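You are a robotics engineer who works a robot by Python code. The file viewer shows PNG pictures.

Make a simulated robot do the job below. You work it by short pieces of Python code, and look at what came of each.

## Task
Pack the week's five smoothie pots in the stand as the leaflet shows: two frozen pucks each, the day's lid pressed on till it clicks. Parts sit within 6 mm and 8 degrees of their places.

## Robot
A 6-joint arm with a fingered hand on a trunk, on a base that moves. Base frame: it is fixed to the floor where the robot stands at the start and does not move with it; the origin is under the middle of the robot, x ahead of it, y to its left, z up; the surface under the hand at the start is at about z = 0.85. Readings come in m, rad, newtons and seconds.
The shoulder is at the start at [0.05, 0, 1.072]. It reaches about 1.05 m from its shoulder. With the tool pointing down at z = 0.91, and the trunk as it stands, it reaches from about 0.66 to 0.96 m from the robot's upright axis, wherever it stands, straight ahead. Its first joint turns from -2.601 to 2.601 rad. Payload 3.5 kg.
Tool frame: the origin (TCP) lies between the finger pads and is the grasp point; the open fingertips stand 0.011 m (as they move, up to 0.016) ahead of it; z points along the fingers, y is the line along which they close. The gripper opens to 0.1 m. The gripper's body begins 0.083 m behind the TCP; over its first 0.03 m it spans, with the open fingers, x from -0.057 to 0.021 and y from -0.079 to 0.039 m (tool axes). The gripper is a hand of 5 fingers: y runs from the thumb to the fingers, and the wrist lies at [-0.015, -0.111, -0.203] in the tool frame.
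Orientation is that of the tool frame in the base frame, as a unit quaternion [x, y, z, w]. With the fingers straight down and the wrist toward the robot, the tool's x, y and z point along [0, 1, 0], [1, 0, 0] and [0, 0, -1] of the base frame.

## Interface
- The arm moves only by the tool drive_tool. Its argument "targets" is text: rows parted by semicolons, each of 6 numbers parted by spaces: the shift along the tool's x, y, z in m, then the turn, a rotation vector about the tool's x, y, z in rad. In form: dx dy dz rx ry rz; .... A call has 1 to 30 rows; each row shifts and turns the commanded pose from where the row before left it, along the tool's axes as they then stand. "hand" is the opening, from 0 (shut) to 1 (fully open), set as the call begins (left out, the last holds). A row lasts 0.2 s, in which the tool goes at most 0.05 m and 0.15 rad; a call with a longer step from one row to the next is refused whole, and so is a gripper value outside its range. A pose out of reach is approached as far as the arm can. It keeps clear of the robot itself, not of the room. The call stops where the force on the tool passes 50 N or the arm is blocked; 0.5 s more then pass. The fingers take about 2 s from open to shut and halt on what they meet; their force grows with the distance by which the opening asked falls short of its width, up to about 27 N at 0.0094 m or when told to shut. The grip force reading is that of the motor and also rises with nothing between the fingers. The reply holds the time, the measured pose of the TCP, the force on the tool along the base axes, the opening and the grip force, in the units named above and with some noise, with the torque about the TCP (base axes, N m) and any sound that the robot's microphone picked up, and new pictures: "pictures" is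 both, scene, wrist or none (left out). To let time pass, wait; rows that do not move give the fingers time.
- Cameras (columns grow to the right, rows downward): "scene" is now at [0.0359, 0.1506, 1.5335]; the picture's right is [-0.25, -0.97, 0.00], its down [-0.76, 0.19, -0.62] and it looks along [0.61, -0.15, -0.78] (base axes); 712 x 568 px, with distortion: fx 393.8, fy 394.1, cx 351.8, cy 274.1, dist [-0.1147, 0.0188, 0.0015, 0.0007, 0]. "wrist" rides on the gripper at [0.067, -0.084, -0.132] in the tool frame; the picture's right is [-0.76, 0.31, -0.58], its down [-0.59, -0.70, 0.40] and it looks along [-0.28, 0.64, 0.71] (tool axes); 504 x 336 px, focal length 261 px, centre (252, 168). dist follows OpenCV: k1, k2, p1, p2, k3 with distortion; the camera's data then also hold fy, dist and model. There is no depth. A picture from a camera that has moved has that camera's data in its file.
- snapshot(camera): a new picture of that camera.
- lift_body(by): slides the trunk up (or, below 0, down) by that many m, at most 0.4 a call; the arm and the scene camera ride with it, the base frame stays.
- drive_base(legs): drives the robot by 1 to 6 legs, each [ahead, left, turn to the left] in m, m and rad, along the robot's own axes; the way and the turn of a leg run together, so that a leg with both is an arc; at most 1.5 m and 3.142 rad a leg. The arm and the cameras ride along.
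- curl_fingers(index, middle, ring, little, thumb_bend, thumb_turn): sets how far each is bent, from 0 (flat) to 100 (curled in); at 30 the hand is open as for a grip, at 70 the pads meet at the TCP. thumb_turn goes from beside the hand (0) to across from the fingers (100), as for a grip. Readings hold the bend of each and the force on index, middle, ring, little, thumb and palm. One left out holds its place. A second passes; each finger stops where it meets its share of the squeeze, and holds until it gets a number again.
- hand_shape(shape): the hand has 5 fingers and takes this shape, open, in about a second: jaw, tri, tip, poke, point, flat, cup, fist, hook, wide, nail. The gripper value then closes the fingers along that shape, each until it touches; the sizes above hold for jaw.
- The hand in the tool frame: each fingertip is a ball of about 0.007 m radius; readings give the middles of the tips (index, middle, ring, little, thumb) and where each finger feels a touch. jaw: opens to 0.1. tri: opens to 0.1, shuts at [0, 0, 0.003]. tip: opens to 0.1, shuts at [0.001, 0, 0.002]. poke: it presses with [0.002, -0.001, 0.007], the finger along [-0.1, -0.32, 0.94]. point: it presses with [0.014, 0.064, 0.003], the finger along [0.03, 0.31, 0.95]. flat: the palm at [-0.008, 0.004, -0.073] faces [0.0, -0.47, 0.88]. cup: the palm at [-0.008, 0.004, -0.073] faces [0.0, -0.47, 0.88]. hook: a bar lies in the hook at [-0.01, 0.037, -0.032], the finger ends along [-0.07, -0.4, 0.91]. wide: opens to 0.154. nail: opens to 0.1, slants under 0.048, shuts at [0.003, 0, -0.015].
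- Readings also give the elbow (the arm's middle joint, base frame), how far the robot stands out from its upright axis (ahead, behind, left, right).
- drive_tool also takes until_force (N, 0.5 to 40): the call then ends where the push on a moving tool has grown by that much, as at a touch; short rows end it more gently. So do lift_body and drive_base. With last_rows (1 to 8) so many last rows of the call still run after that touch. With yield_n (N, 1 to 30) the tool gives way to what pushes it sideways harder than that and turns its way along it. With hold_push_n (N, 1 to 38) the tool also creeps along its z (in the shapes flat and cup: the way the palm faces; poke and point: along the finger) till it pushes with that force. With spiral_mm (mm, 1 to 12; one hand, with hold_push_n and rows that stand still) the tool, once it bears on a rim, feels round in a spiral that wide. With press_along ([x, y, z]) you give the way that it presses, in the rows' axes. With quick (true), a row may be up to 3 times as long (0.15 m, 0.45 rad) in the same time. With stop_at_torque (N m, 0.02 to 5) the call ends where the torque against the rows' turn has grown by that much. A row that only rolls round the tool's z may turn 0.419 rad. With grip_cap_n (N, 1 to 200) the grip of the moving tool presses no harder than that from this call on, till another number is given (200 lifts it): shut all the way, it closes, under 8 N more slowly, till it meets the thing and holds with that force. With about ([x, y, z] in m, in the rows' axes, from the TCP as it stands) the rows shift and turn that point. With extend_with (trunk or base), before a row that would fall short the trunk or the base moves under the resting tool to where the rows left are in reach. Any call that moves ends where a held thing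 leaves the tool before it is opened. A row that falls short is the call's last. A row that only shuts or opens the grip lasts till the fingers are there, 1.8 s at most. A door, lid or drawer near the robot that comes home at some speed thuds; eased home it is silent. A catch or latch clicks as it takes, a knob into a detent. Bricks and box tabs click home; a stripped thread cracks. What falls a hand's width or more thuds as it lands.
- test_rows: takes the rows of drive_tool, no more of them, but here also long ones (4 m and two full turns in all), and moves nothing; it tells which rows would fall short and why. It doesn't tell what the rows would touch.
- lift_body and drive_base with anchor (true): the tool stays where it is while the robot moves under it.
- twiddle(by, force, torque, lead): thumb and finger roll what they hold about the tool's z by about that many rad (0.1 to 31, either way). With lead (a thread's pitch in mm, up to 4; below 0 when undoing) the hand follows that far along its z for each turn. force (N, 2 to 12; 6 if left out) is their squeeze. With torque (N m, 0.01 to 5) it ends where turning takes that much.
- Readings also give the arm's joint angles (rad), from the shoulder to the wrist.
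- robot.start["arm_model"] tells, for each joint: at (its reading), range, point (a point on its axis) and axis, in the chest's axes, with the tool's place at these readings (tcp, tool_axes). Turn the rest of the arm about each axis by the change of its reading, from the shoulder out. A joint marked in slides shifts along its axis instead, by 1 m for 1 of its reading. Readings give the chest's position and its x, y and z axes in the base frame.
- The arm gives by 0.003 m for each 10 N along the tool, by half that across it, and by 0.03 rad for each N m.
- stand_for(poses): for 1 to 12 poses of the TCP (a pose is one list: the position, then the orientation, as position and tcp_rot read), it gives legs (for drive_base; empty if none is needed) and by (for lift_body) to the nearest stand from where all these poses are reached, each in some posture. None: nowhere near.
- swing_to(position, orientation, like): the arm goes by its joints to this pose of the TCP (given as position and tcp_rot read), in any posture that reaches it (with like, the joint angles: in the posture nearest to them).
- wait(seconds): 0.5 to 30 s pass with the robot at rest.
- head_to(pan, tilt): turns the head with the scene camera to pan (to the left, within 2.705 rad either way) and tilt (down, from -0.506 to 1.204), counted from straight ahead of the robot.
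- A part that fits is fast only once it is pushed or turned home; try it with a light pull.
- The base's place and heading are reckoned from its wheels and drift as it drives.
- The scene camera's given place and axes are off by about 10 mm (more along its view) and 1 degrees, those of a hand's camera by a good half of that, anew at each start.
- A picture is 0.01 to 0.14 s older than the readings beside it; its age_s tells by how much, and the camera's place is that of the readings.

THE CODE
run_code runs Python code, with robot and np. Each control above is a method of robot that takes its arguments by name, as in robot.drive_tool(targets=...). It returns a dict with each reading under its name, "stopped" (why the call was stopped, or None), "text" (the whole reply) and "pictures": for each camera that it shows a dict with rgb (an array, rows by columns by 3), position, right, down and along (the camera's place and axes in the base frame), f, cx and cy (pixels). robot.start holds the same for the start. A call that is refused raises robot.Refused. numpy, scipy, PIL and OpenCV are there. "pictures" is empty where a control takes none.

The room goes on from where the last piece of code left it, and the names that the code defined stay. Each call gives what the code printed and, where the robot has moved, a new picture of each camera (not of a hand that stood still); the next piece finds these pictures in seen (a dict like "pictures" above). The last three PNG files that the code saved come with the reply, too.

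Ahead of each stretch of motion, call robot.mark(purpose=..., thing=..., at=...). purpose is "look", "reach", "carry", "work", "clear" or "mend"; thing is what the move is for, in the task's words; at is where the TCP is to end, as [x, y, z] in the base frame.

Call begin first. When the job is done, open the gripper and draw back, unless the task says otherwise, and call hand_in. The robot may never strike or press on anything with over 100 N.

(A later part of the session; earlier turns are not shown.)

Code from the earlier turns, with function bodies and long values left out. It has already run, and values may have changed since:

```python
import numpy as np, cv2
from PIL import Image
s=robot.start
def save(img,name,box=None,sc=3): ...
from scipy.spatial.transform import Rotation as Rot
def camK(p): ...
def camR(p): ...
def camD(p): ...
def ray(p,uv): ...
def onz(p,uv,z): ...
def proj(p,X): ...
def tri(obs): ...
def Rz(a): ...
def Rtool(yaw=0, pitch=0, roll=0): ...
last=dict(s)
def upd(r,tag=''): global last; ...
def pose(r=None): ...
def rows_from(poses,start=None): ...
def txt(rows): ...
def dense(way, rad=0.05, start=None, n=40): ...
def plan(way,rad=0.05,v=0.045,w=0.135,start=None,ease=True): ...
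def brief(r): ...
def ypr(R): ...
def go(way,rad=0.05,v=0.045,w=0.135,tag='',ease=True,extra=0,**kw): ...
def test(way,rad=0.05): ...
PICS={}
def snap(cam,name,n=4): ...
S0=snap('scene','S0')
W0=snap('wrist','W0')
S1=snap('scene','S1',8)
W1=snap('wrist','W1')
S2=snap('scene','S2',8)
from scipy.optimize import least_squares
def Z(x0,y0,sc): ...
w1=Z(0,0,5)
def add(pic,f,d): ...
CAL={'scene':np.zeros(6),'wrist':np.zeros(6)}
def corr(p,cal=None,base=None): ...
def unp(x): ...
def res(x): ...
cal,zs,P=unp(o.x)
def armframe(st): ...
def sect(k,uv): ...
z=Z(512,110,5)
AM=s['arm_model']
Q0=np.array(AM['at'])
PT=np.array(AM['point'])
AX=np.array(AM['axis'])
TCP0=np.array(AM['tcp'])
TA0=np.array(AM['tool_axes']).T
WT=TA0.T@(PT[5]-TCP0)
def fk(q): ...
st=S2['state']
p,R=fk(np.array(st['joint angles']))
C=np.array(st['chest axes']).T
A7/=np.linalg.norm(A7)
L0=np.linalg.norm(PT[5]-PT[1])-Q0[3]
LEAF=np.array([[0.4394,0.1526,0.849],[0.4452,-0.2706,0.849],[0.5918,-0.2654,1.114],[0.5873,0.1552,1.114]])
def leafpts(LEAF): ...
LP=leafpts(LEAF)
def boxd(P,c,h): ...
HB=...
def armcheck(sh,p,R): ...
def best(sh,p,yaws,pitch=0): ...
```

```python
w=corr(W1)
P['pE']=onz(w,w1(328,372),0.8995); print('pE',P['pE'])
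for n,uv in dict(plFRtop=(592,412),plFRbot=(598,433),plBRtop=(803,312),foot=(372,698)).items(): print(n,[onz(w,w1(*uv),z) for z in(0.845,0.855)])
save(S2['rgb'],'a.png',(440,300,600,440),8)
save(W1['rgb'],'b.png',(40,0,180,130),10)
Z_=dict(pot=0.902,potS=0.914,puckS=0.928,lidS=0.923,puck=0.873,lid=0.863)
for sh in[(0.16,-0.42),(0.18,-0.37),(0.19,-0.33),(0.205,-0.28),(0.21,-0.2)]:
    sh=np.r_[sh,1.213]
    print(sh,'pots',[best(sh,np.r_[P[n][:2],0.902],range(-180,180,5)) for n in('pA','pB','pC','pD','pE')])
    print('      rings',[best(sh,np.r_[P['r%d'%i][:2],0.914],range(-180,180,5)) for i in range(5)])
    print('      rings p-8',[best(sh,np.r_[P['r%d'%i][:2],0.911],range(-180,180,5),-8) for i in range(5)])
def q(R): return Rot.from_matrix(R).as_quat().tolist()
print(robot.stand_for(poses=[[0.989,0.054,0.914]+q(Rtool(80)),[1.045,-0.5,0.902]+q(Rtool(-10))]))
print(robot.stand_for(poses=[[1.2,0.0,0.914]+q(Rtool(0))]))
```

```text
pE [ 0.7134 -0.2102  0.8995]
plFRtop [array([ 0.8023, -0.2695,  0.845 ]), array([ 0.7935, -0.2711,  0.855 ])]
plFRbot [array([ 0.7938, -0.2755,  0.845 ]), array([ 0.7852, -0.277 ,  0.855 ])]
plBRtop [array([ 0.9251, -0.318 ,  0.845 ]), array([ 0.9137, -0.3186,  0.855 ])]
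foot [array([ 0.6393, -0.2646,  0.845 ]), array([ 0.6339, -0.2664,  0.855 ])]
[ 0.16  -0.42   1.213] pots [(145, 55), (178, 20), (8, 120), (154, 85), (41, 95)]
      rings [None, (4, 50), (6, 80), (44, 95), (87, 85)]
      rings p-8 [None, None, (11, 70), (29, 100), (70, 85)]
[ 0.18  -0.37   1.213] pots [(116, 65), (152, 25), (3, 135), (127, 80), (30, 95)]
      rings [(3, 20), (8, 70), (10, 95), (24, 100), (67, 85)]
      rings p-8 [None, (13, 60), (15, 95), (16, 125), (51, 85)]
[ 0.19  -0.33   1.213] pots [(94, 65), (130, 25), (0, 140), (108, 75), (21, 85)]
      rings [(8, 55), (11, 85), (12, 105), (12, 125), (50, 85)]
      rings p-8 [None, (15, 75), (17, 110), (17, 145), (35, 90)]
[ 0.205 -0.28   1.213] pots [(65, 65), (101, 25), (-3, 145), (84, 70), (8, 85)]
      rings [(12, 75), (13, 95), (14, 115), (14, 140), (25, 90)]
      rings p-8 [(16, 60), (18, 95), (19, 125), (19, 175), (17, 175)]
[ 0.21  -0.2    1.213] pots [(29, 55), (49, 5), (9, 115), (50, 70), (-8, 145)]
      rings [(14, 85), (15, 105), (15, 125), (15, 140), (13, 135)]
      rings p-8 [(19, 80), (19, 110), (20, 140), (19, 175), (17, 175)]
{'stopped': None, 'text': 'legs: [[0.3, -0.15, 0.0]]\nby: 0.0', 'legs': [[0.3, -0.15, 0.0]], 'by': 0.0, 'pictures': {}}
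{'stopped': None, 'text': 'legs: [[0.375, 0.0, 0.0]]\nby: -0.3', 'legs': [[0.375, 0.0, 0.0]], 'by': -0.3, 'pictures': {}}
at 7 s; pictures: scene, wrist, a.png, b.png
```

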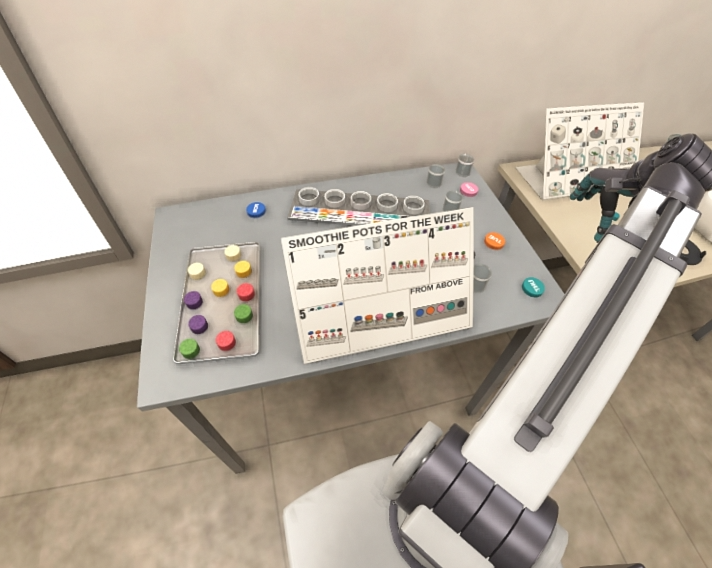

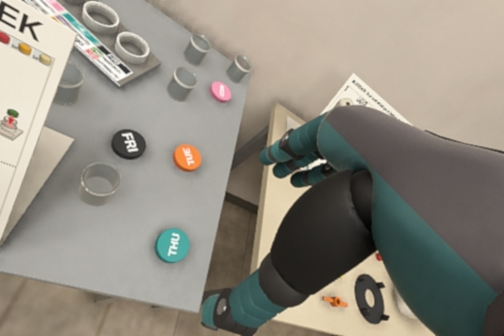

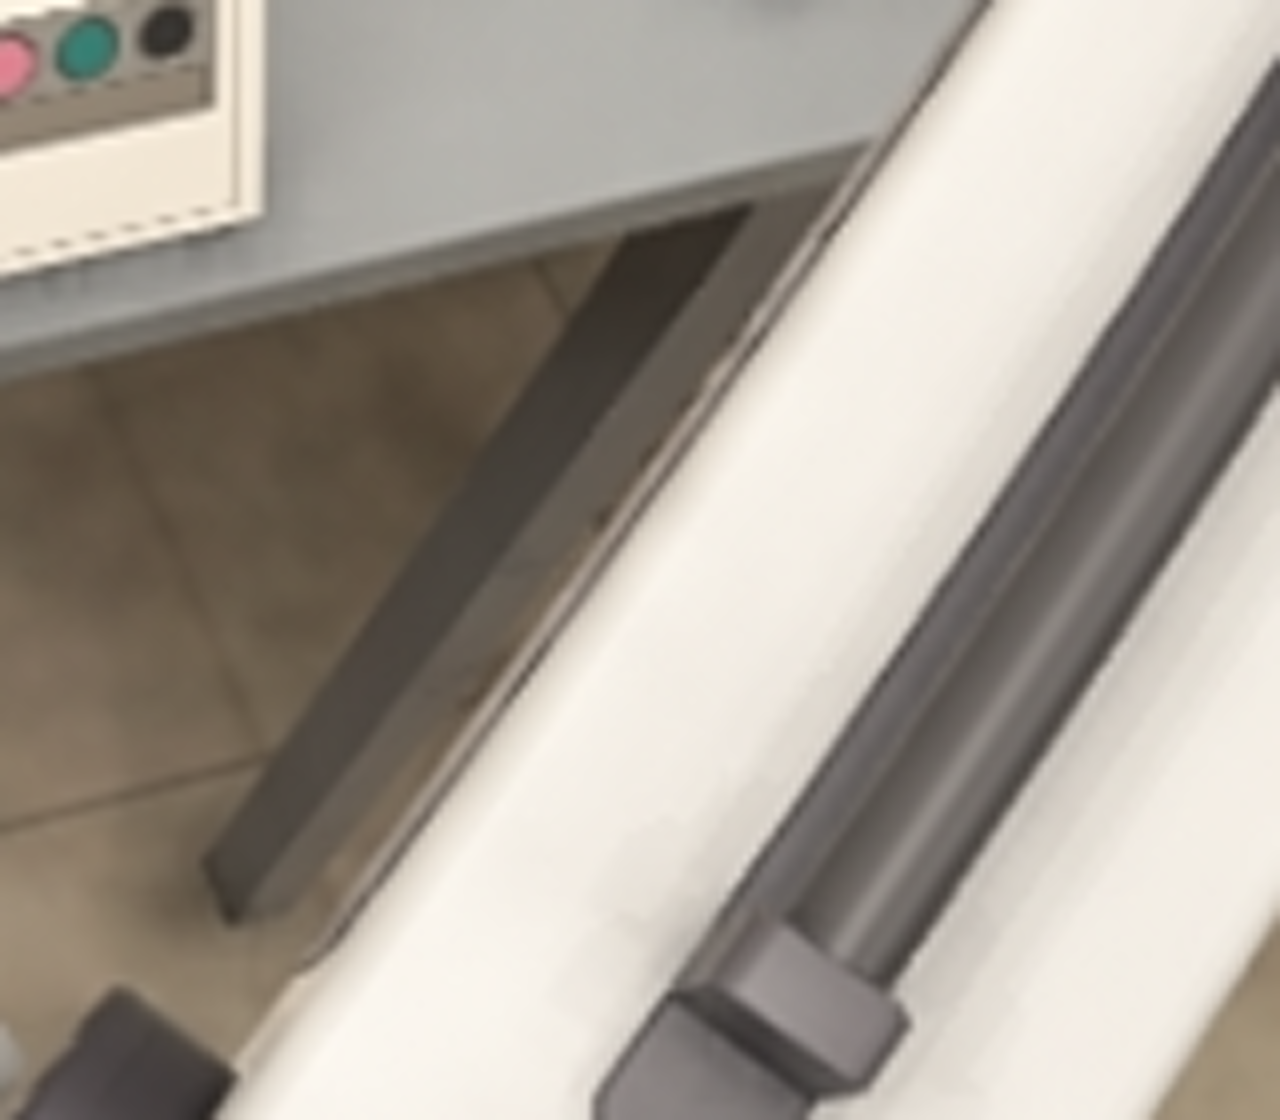

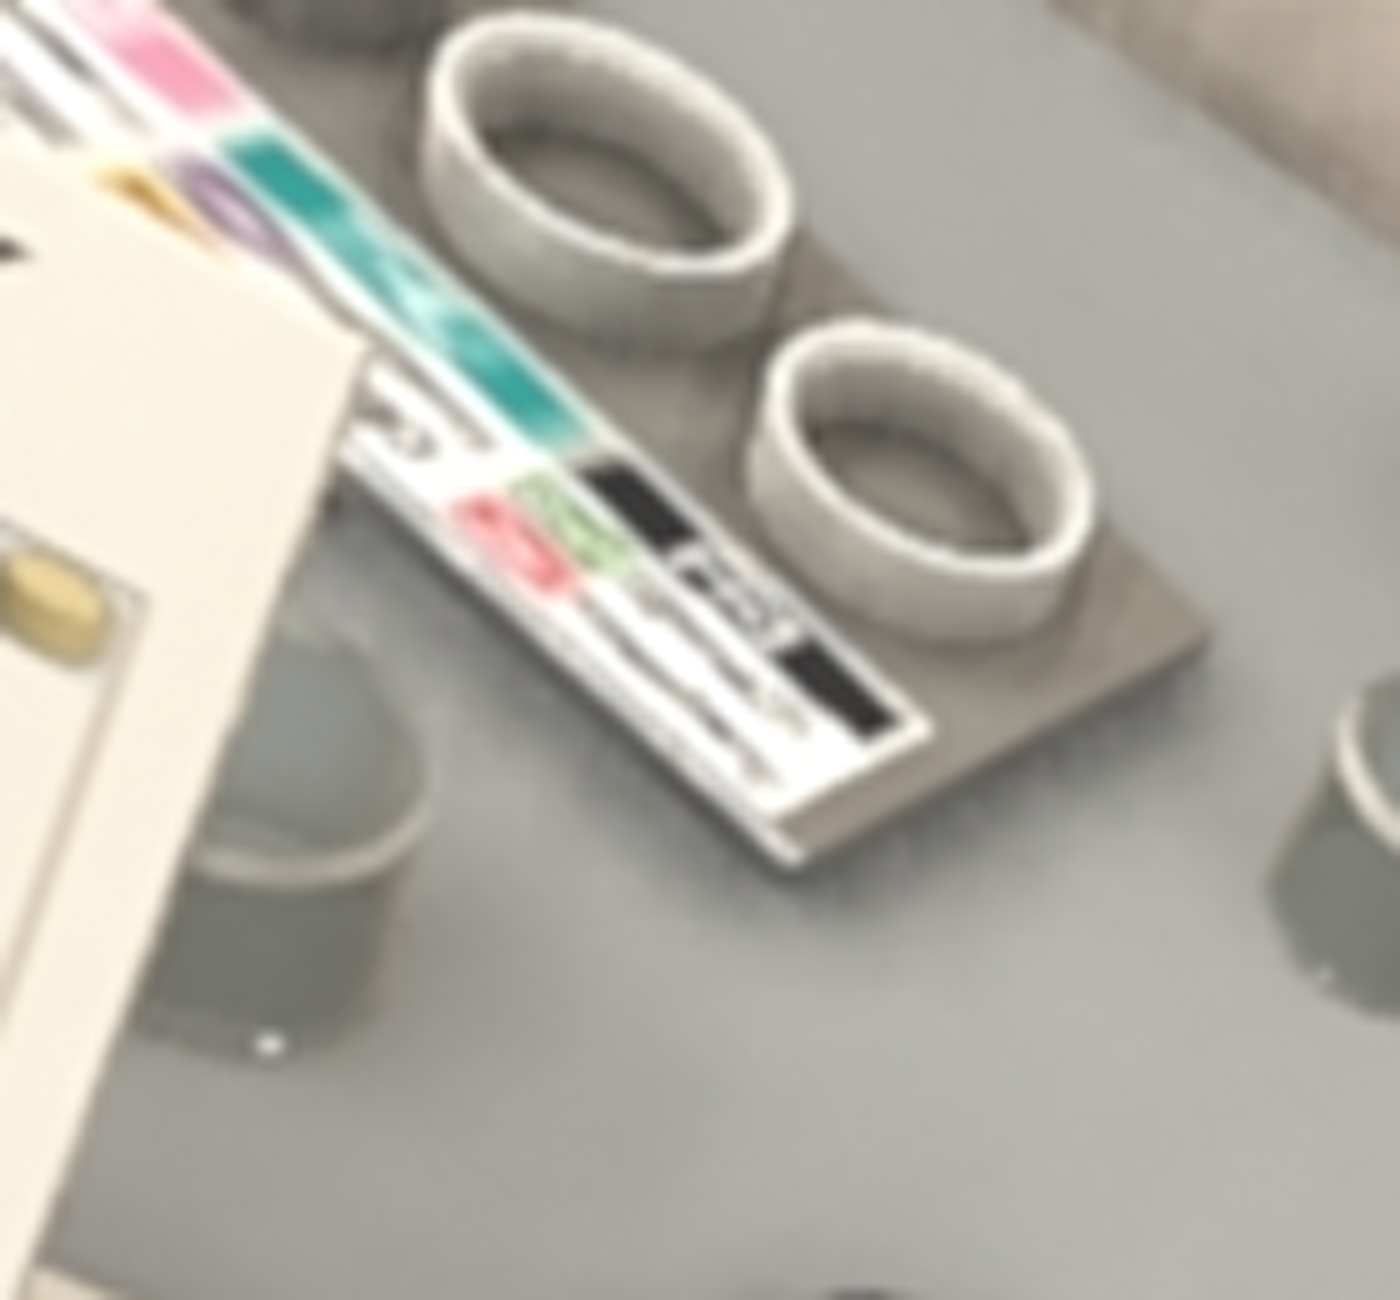

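```python
im=np.vstack([PICS[k]['rgb'][508:568,512:712] for k in('S0','S1','S2')])
save(im,'a.png',None,6)
p=corr(S1)
for uv in[(610,566),(643,565)]: print([onz(p,uv,z) for z in(0,0.3,0.5,0.85)])
```

```text
[array([-0.2023, -0.7245,  0.    ]), array([-0.159 , -0.5548,  0.3   ]), array([-0.1301, -0.4417,  0.5   ]), array([-0.0795, -0.2437,  0.85  ])]
[array([-0.2367, -0.8424,  0.    ]), array([-0.1867, -0.6498,  0.3   ]), array([-0.1533, -0.5214,  0.5   ]), array([-0.095 , -0.2966,  0.85  ])]
at 7 s; pictures: a.png
```

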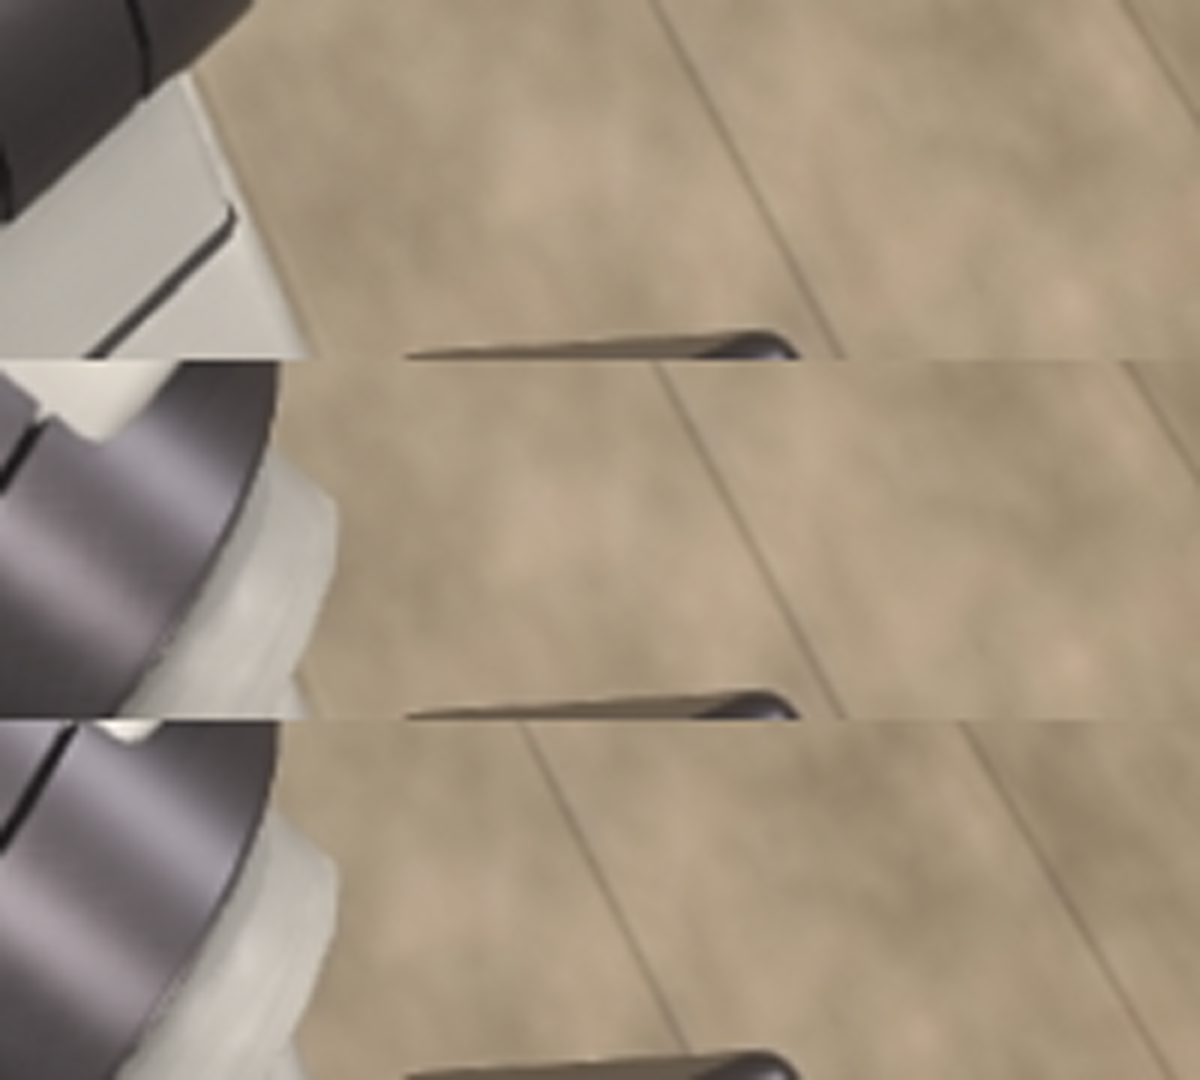

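```python
from scipy.ndimage import map_coordinates, gaussian_filter
def circ(c,r,n=72,R=None):
    t=np.linspace(0,2*np.pi,n,endpoint=False); X=np.c_[r*np.cos(t),r*np.sin(t),0*t]
    if R is not None: X=X@R.T
    return X+np.array(c)
def rays(p,uv):
    x=cv2.undistortPointsIter(np.array(uv,float)[:,None],camK(p),camD(p),None,None,(3,50,1e-9))[:,0]
    d=np.c_[x,np.ones(len(x))]@camR(p); return d/np.linalg.norm(d,axis=1,keepdims=True)
def hull(p,c,r,h,R=None,n=90):
    ax=np.array([0,0,1.]) if R is None else R[:,2]
    uv=proj(p,np.vstack([circ(c,r,n,R),circ(np.array(c)-ax*h,r,n,R)]))
    i=cv2.convexHull(uv.astype(np.float32),returnPoints=False)[:,0]; return uv[i]
def resample(H,step=1.0):
    H=np.vstack([H,H[:1]]); d=np.r_[0,np.cumsum(np.linalg.norm(np.diff(H,axis=0),axis=1))]
    t=np.arange(0,d[-1],step); X=np.c_[np.interp(t,d,H[:,0]),np.interp(t,d,H[:,1])]
    T=np.roll(X,-1,0)-np.roll(X,1,0); N=np.c_[T[:,1],-T[:,0]]; N/=np.linalg.norm(N,axis=1,keepdims=True)
    if np.mean(np.sum((X-X.mean(0))*N,1))<0: N=-N
    return X,N
def sdist(H,U):
    # signed distance (outside +) from points U to convex polygon H
    A=H;B=np.roll(H,-1,0);E=B-A; l=np.linalg.norm(E,axis=1); k=l>1e-6; A=A[k];E=E[k]/l[k,None]
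    N=np.c_[E[:,1],-E[:,0]]
    if np.mean(np.sum((A-H.mean(0))*N,1))<0: N=-N
    return ((U[:,None]-A[None])*N[None]).sum(2).max(1)
def profiles(p,X,N,w,sig=0.0):
    ts=np.arange(-w,w+.01,.25); U=X[:,None]+N[:,None]*ts[None,:,None]; im=p['rgb'].astype(float)
    if sig: im=gaussian_filter(im,(sig,sig,0))
    pr=np.stack([map_coordinates(im[...,k],[U[...,1],U[...,0]],order=3,mode='nearest') for k in range(3)],-1)
    h,wd=im.shape[:2]; ok=(U[...,0].min(1)>0)&(U[...,1].min(1)>0)&(U[...,0].max(1)<wd-1)&(U[...,1].max(1)<h-1)
    return ts,pr,ok
def edges(p,H,w=2.5,mode='grad',thr=6,step=1.0):
    X,N=resample(H,step); ts,pr,ok=profiles(p,X,N,w,0.5)
    if mode=='grad': g=np.linalg.norm(np.gradient(pr,axis=1),axis=2)*4
    elif mode=='chroma':
        ch=pr-pr.mean(2,keepdims=True); g=np.linalg.norm(np.gradient(ch,axis=1),axis=2)*4
    elif mode=='ridge':
        l=pr.mean(2); g=-np.gradient(np.gradient(gaussian_filter(l,(0,1.5)),axis=1),axis=1)*16
    elif mode=='up': g=np.gradient(pr.mean(2),axis=1)*4
    elif mode=='down': g=-np.gradient(pr.mean(2),axis=1)*4
    i=g.argmax(1); k=ok&(i>0)&(i<len(ts)-1)&(g.max(1)>thr); i=np.clip(i,1,len(ts)-2); j=np.arange(len(i))
    a_,b_,c_=g[j,i-1],g[j,i],g[j,i+1]; t=ts[i]+.25*np.clip(.5*(a_-c_)/(a_-2*b_+c_-1e-9),-1,1)
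    return (X+N*t[:,None])[k]
def overlay(p,curves,box,sc,name=None,pts=()):
    x0,y0,x1,y1=[int(v) for v in box]; x0=max(x0,0);y0=max(y0,0)
    im=cv2.resize(p['rgb'][y0:y1,x0:x1],None,fx=sc,fy=sc,interpolation=cv2.INTER_CUBIC)
    f=lambda U:((np.array(U)-[x0,y0]+.5)*sc-.5)
    for U in curves:
        for u in f(resample(np.array(U),12/sc)[0]): cv2.circle(im,(int(round(u[0])),int(round(u[1]))),1,(255,0,255),-1)
    for U in pts:
        for u in f(U): cv2.circle(im,(int(round(u[0])),int(round(u[1]))),1,(0,255,0),-1)
    if name: Image.fromarray(im).save(name)
    return im
def fitcyl(p,c,r,h,free='xy',mode='grad',ws=(3,2,1.5),keep=None,thr=6):
    v=dict(x=c[0],y=c[1],z=c[2],r=r,h=h)
    def H(x):
        u=dict(v);u.update(zip(free,x)); return hull(p,[u['x'],u['y'],u['z']],u['r'],u['h'])
    x=np.array([v[k] for k in free])
    for w in ws:
        E=edges(p,H(x),w,mode,thr)
        if keep is not None: E=E[keep(E)]
        o=least_squares(lambda x:sdist(H(x),E),x,loss='cauchy',f_scale=.4,x_scale=.001,diff_step=None); x=o.x
    u=dict(v);u.update(zip(free,x)); u['n']=len(E);u['rms']=float(np.median(np.abs(o.fun))*1.48);u['E']=E;u['H']=H(x); return u
def show(u): return ' '.join('%s %.4f'%(k,u[k]) for k in 'xyzrh')+' n %d rms %.2f'%(u['n'],u['rms'])
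cs=[];es=[]
w=corr(W1)
for n in('THU','TUE','FRI','WED'):
    u=fitcyl(w,P[n],0.028,0.015,'xyrh'); print(n,show(u)); cs.append(u['H']);es.append(u['E'])
for n in('r3','r4'):
    u=fitcyl(w,P[n],0.029,0,'xyr','ridge'); print(n,show(u)); cs.append(u['H']);es.append(u['E'])
for n in('pA','pB','pC','pD','pE'):
    u=fitcyl(w,P[n],0.025,0,'xyr','ridge',thr=3); print(n,show(u)); cs.append(u['H']);es.append(u['E'])
overlay(w,cs,(40,0,260,280),6,'a.png',es)
cs=[];es=[];w=corr(W0)
for n in('cream1','cream2','yel1','yel2','red1','green1','purple1'):
    u=fitcyl(w,P[n],0.02,0.018,'xyrh'); print(n,show(u)); cs.append(u['H']);es.append(u['E'])
overlay(w,cs,(0,40,200,230),6,'b.png',es);
```

```text
THU x 0.5187 y -0.4814 z 0.8635 r 0.0290 h 0.0125 n 107 rms 0.20
TUE x 0.6996 y -0.4541 z 0.8635 r 0.0289 h 0.0128 n 81 rms 0.08
FRI x 0.6687 y -0.3431 z 0.8635 r 0.0288 h 0.0119 n 102 rms 0.07
WED x 0.9381 y -0.4781 z 0.8635 r 0.0289 h 0.0142 n 56 rms 0.11
r3 x 0.9089 y -0.1812 z 0.8844 r 0.0306 h 0.0000 n 91 rms 0.07
r4 x 0.8816 y -0.2587 z 0.8844 r 0.0305 h 0.0000 n 85 rms 0.08
pA x 1.0084 y -0.3781 z 0.8995 r 0.0269 h 0.0000 n 57 rms 0.15
pB x 1.0472 y -0.5025 z 0.8995 r 0.0270 h 0.0000 n 49 rms 0.17
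pC x 0.5675 y -0.3335 z 0.8995 r 0.0263 h 0.0000 n 113 rms 0.17
pD x 0.8657 y -0.3807 z 0.8995 r 0.0271 h 0.0000 n 66 rms 0.27
pE x 0.7134 y -0.2115 z 0.8995 r 0.0237 h 0.0000 n 70 rms 0.64
cream1 x 0.8157 y 0.2976 z 0.8668 r 0.0216 h 0.0231 n 69 rms 0.20
cream2 x 0.7714 y 0.3994 z 0.8668 r 0.0214 h 0.0258 n 87 rms 0.30
yel1 x 0.7496 y 0.2724 z 0.8668 r 0.0213 h 0.0231 n 79 rms 0.17
yel2 x 0.6969 y 0.3348 z 0.8668 r 0.0217 h 0.0202 n 93 rms 0.21
red1 x 0.6679 y 0.2692 z 0.8668 r 0.0216 h 0.0197 n 88 rms 0.12
green1 x 0.6019 y 0.2795 z 0.8668 r 0.0218 h 0.0190 n 102 rms 0.11
purple1 x 0.6718 y 0.4060 z 0.8668 r 0.0214 h 0.0205 n 98 rms 0.14
at 7 s; pictures: a.png, b.png
```

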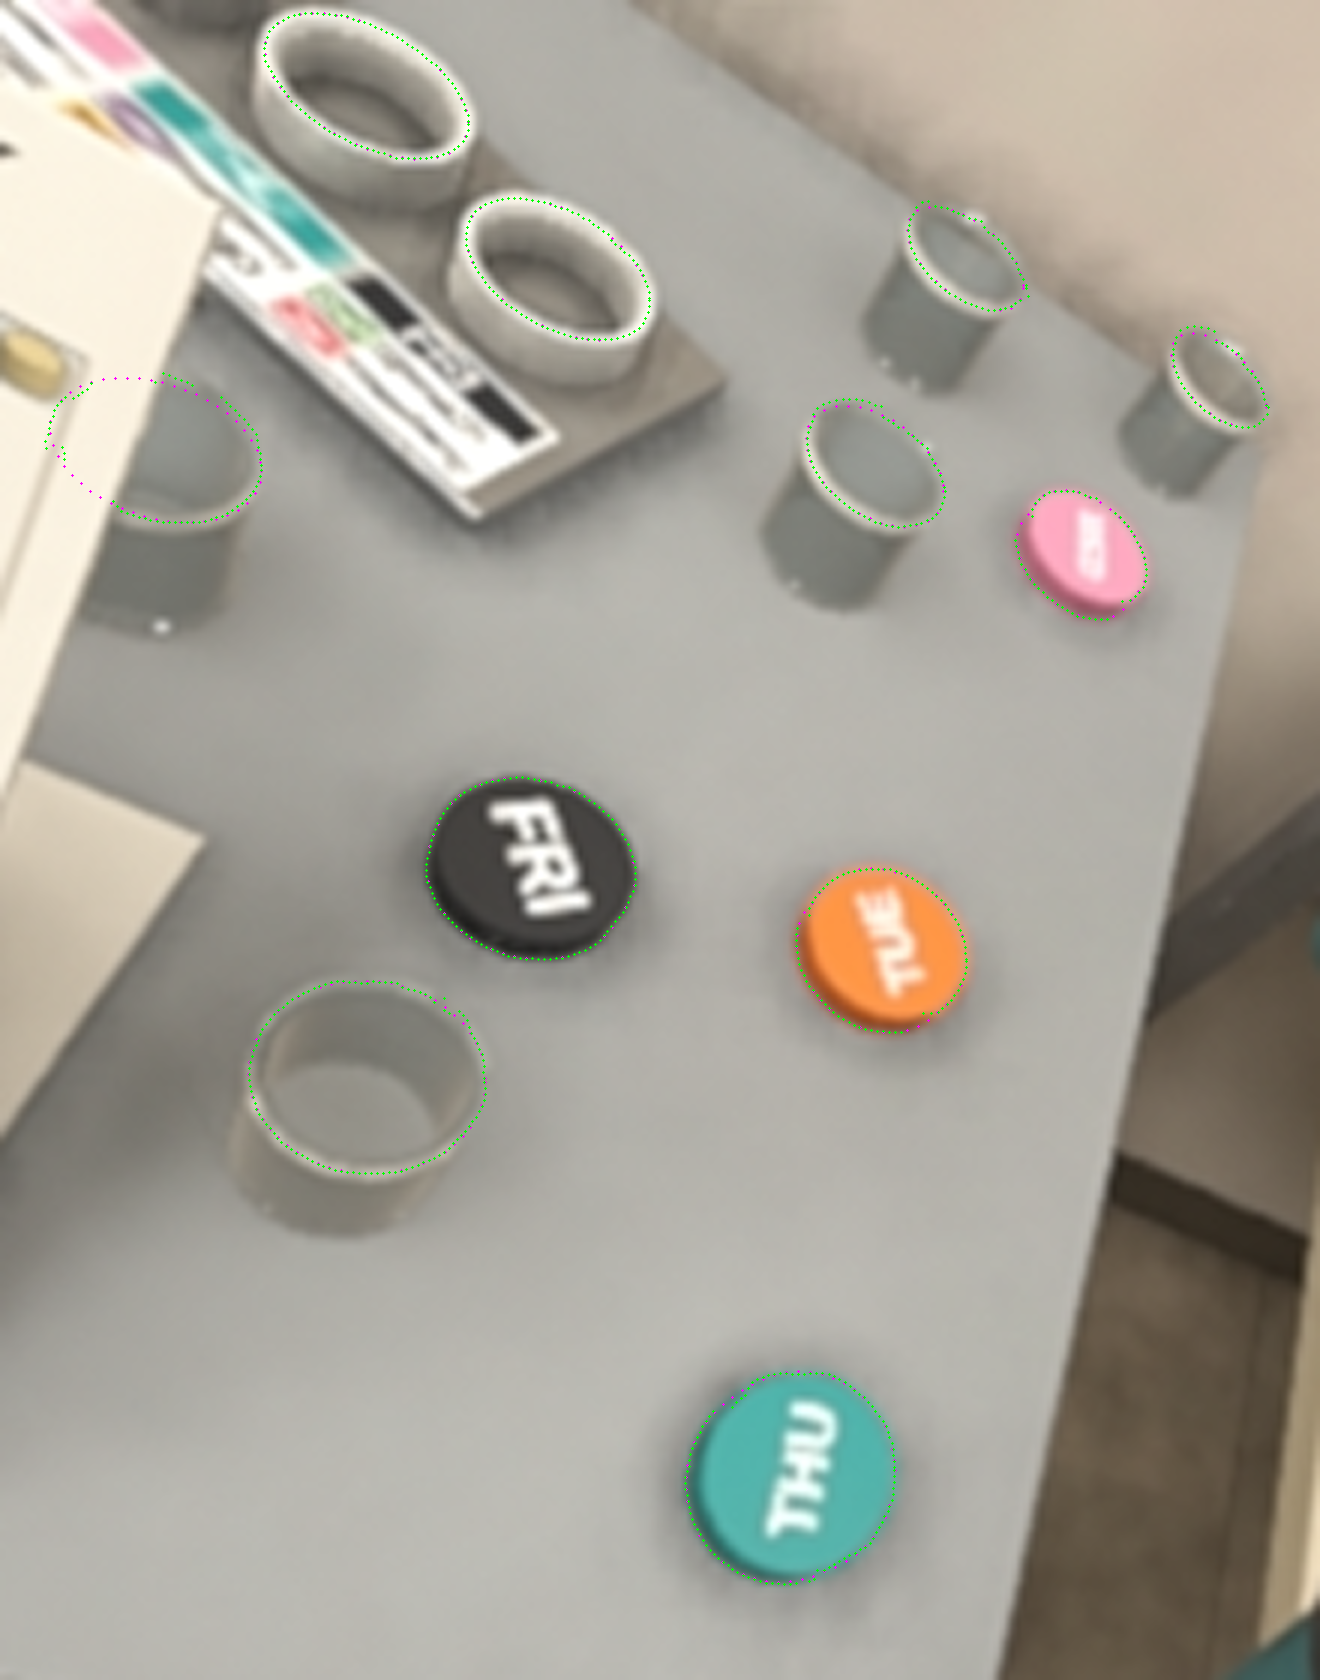

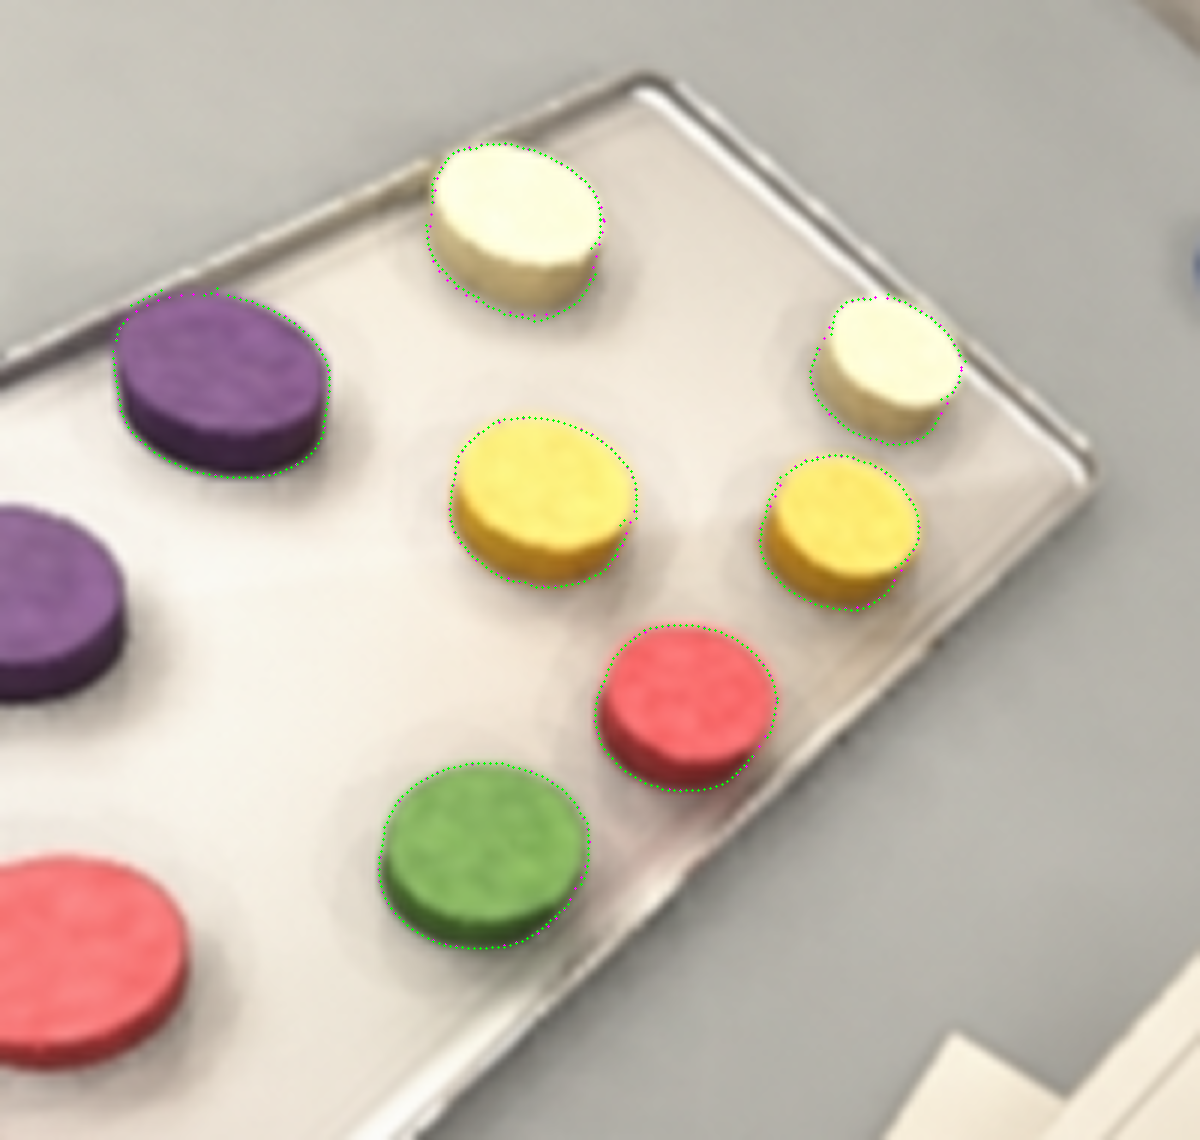

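```python
for i in range(4):
    p=robot.snapshot(camera='wrist')['pictures']['wrist']; print(repr(p['position']),p['along'],p['right'])
def shoulder(r=None):
    r=r or last; return np.array(r['chest position'])+np.array(r['chest axes']).T@[0.0511,-0.001,0.0003]
def check(way,rad=0.05,sh=None,start=None,v=0.02):
    sh=shoulder() if sh is None else sh
    o=np.array([armcheck(sh,p,R) for p,R in plan(way,rad,v,0.06,start=start,ease=False)])
    print('clear arm %.0f (end %.0f) hand %.0f mm; ext %.3f..%.3f; q6 max %.2f; el %.2f..%.2f'%(o[:,0].min()*1e3,o[-1,0]*1e3,o[:,1].min()*1e3,o[:,2].min(),o[:,2].max(),o[:,3].max(),o[:,4].min(),o[:,4].max()))
    return o
P['pC']=np.array([0.567,-0.3333,0.8995])
way=[([0.545,-0.365,1.04],Rtool(15)),([0.567,-0.336,0.955],Rtool(20))]
check(way+[([0.567,-0.333,0.9],Rtool(20))])
robot.mark(purpose='reach',thing='the nearest smoothie pot',at=[0.567,-0.333,0.9])
r=upd(robot.hand_shape(shape='tri')); print(r['fingertips'],r['bend'])
r=go(way,0.06,hand=0.8); print(r['fingertips'],r['bend'])
W3=snap('wrist','W3');S3=snap('scene','S3')
u=fitcyl(corr(W3),P['pC'],0.0265,0,'xyr','ridge',ws=(5,3,2),thr=3);print(show(u))
overlay(corr(W3),[u['H'],hull(corr(W3),P['pC'],0.0265,0.054)],(0,0,504,336),3,'a.png',[u['E']]);
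```

```text
array([ 0.3829, -0.3486,  1.3182]) [ 0.5647 -0.4078 -0.7175] [ 0.1467 -0.8059  0.5736]
array([ 0.3829, -0.3486,  1.3182]) [ 0.5647 -0.4078 -0.7175] [ 0.1467 -0.8059  0.5736]
array([ 0.3829, -0.3486,  1.3182]) [ 0.5647 -0.4078 -0.7175] [ 0.1467 -0.8059  0.5736]
array([ 0.3829, -0.3486,  1.3182]) [ 0.5647 -0.4078 -0.7175] [ 0.1467 -0.8059  0.5736]
clear arm 97 (end 97) hand 40 mm; ext 0.062..0.097; q6 max 1.41; el -0.19..0.31
[[0.0084, 0.055, -0.0003], [-0.0094, 0.057, 0.0039], [-0.0239, -0.0144, -0.0328], [-0.0352, -0.013, -0.0397], [0.0008, -0.058, 0.0035]] [31.0, 30.0, 89.0, 90.0, 29.0, 98.0]
t 10.4 pos [ 0.569  -0.336   0.9575] ypr [19.8 -0.   0. ] F [0.2, 0.7, 0.3] w 0.0767 gF 0.1 stop None ff [0.1, 0.0, 0.0, 0.0, 0.0, 0.0] chestz 1.2102 snd []
   err [2.  0.  2.5] mm [ 0.    0.   -0.21]
[[0.0093, 0.0457, 0.0028], [-0.0077, 0.0468, 0.0039], [-0.0237, -0.0158, -0.0408], [-0.0331, -0.0158, -0.049], [0.0006, -0.0482, 0.0031]] [39.0, 38.0, 93.0, 96.0, 38.0, 98.0]
x 0.5668 y -0.3328 z 0.8995 r 0.0273 h 0.0000 n 180 rms 0.60
at 10 s; pictures: scene, wrist, a.png
```

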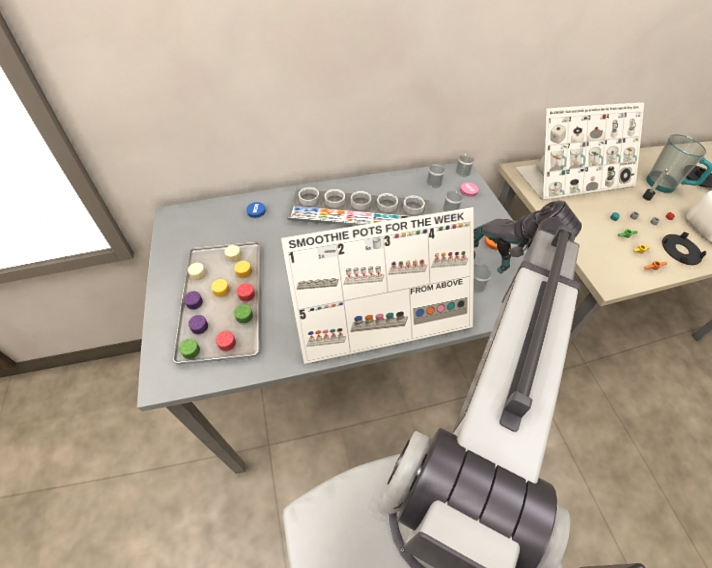

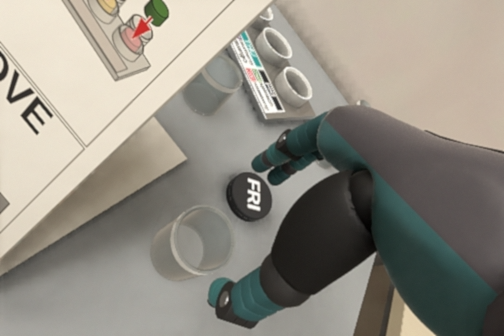

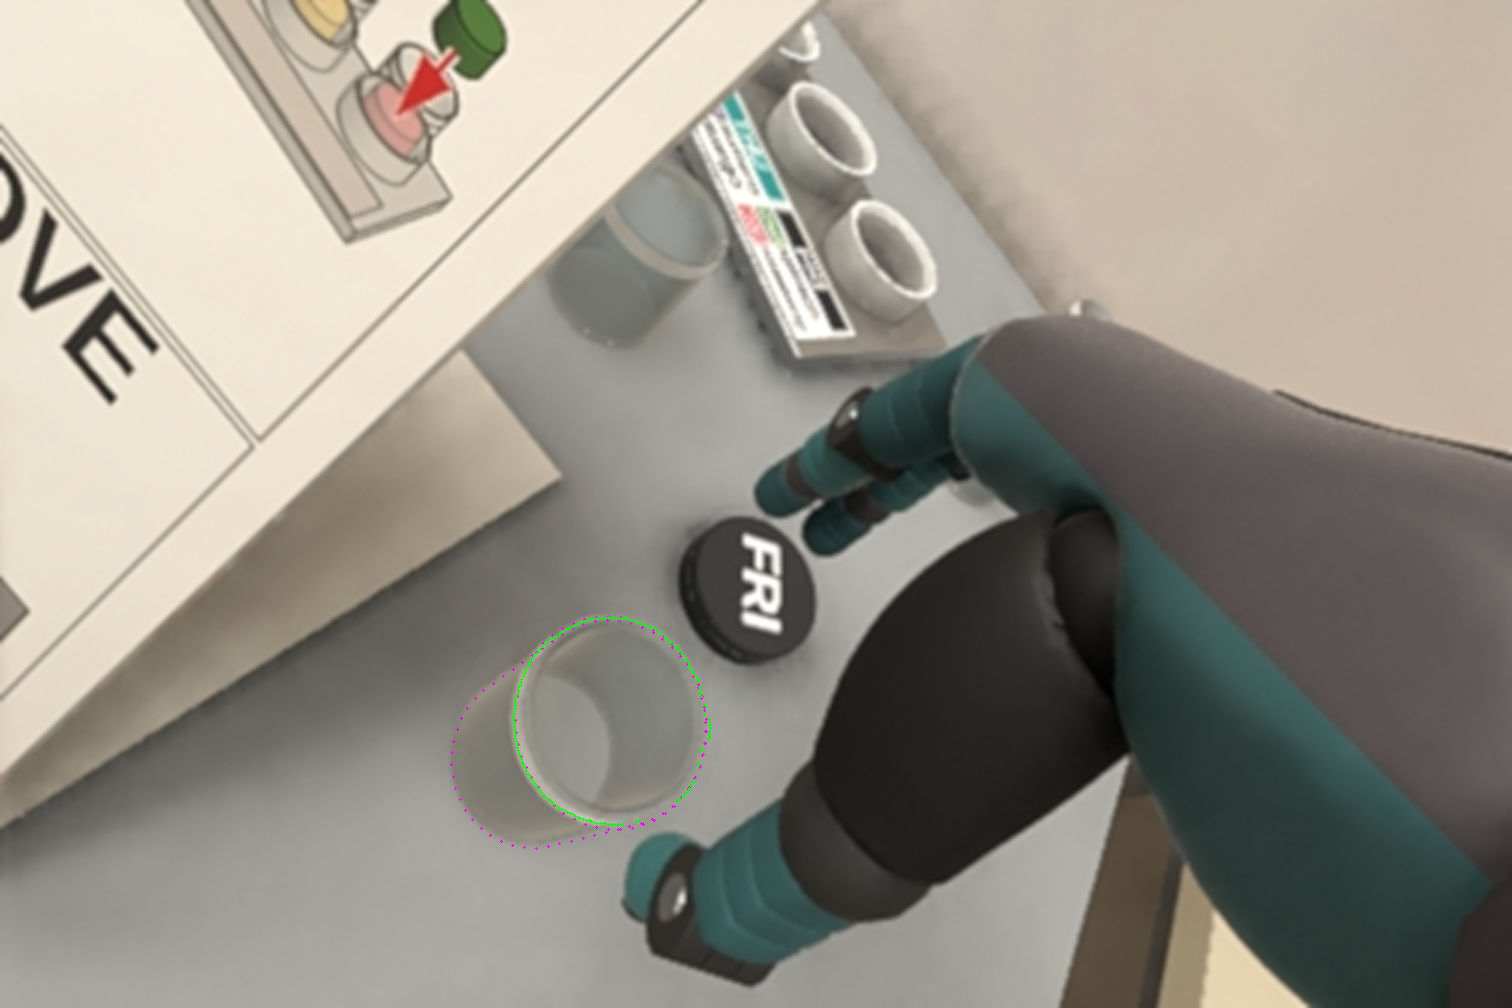

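```python
save(W3['rgb'],'a.png',(140,120,300,320),7)
save(W3['rgb'],'b.png',(170,0,330,130),9)
for k in('W0','W1','W2','W3'):
    p=PICS[k];t,R=pose(p['state']); print(k,R.T@(p['position']-t),R.T@p['along'],R.T@p['right'])
    c,Rf=fk(np.array(p['state']['joint angles']));C=np.array(p['state']['chest axes']).T; print('   fk-meas',(C@c+p['state']['chest position']-t)*1e3)
print(last['text'])
```

```text
W0 [ 0.0669 -0.0842 -0.131 ] [-0.2809  0.6413  0.714 ] [-0.7575  0.3086 -0.5753]
   fk-meas [ 1.4777 -1.6188 -1.1623]
W1 [ 0.069  -0.086  -0.1327] [-0.2834  0.6429  0.7117] [-0.7573  0.3052 -0.5773]
   fk-meas [ 2.8108 -0.3307  1.0885]
W2 [ 0.0671 -0.0848 -0.1317] [-0.2847  0.6407  0.7131] [-0.7573  0.3057 -0.5771]
   fk-meas [ 2.62   -0.9205 -0.1153]
W3 [ 0.0674 -0.0858 -0.1288] [-0.2848  0.6422  0.7117] [-0.756   0.3059 -0.5785]
   fk-meas [ 0.5807 -0.4119 -2.2999]
time_s: 10.4
position: [0.569, -0.336, 0.9575]
tcp_rot: [0.575, 0.818, 0.0, 0.0]
contact_force: [0.2, 0.7, 0.3]
ft_torque: [-0.03, 0.04, 0.02]
gripper_width: 0.0767
gripper_force: 0.1
shape: tri
bend: [39.0, 38.0, 93.0, 96.0, 38.0, 98.0]
finger forces: [0.1, 0.0, 0.0, 0.0, 0.0, 0.0]
fingertips: [[0.0093, 0.0457, 0.0028], [-0.0077, 0.0468, 0.0039], [-0.0237, -0.0158, -0.0408], [-0.0331, -0.0158, -0.049], [0.0006, -0.0482, 0.0031]]
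joint angles: [0.745, 1.48, 0.0, 0.093, 0.606, -1.213, -1.232]
elbow: [0.3946, -0.3186, 1.1687]
joints allow a turn about the tool's z of: [3.316, -1.396]
trunk travel left (down, up): [-0.707, 0.003]
robot x, y, heading: [0.0007, 0.0047, -0.005]
stands out: [0.639, 0.31, 0.31, 0.445]
chest position: [-0.0006, -0.0004, 1.2102]
chest axes: [[1.0, 0.0, 0.0009], [0.0, 1.0, 0.0002], [-0.0009, -0.0002, 1.0]]
head pan, tilt: [-0.248, 0.897]
at 10 s; pictures: a.png, b.png
```

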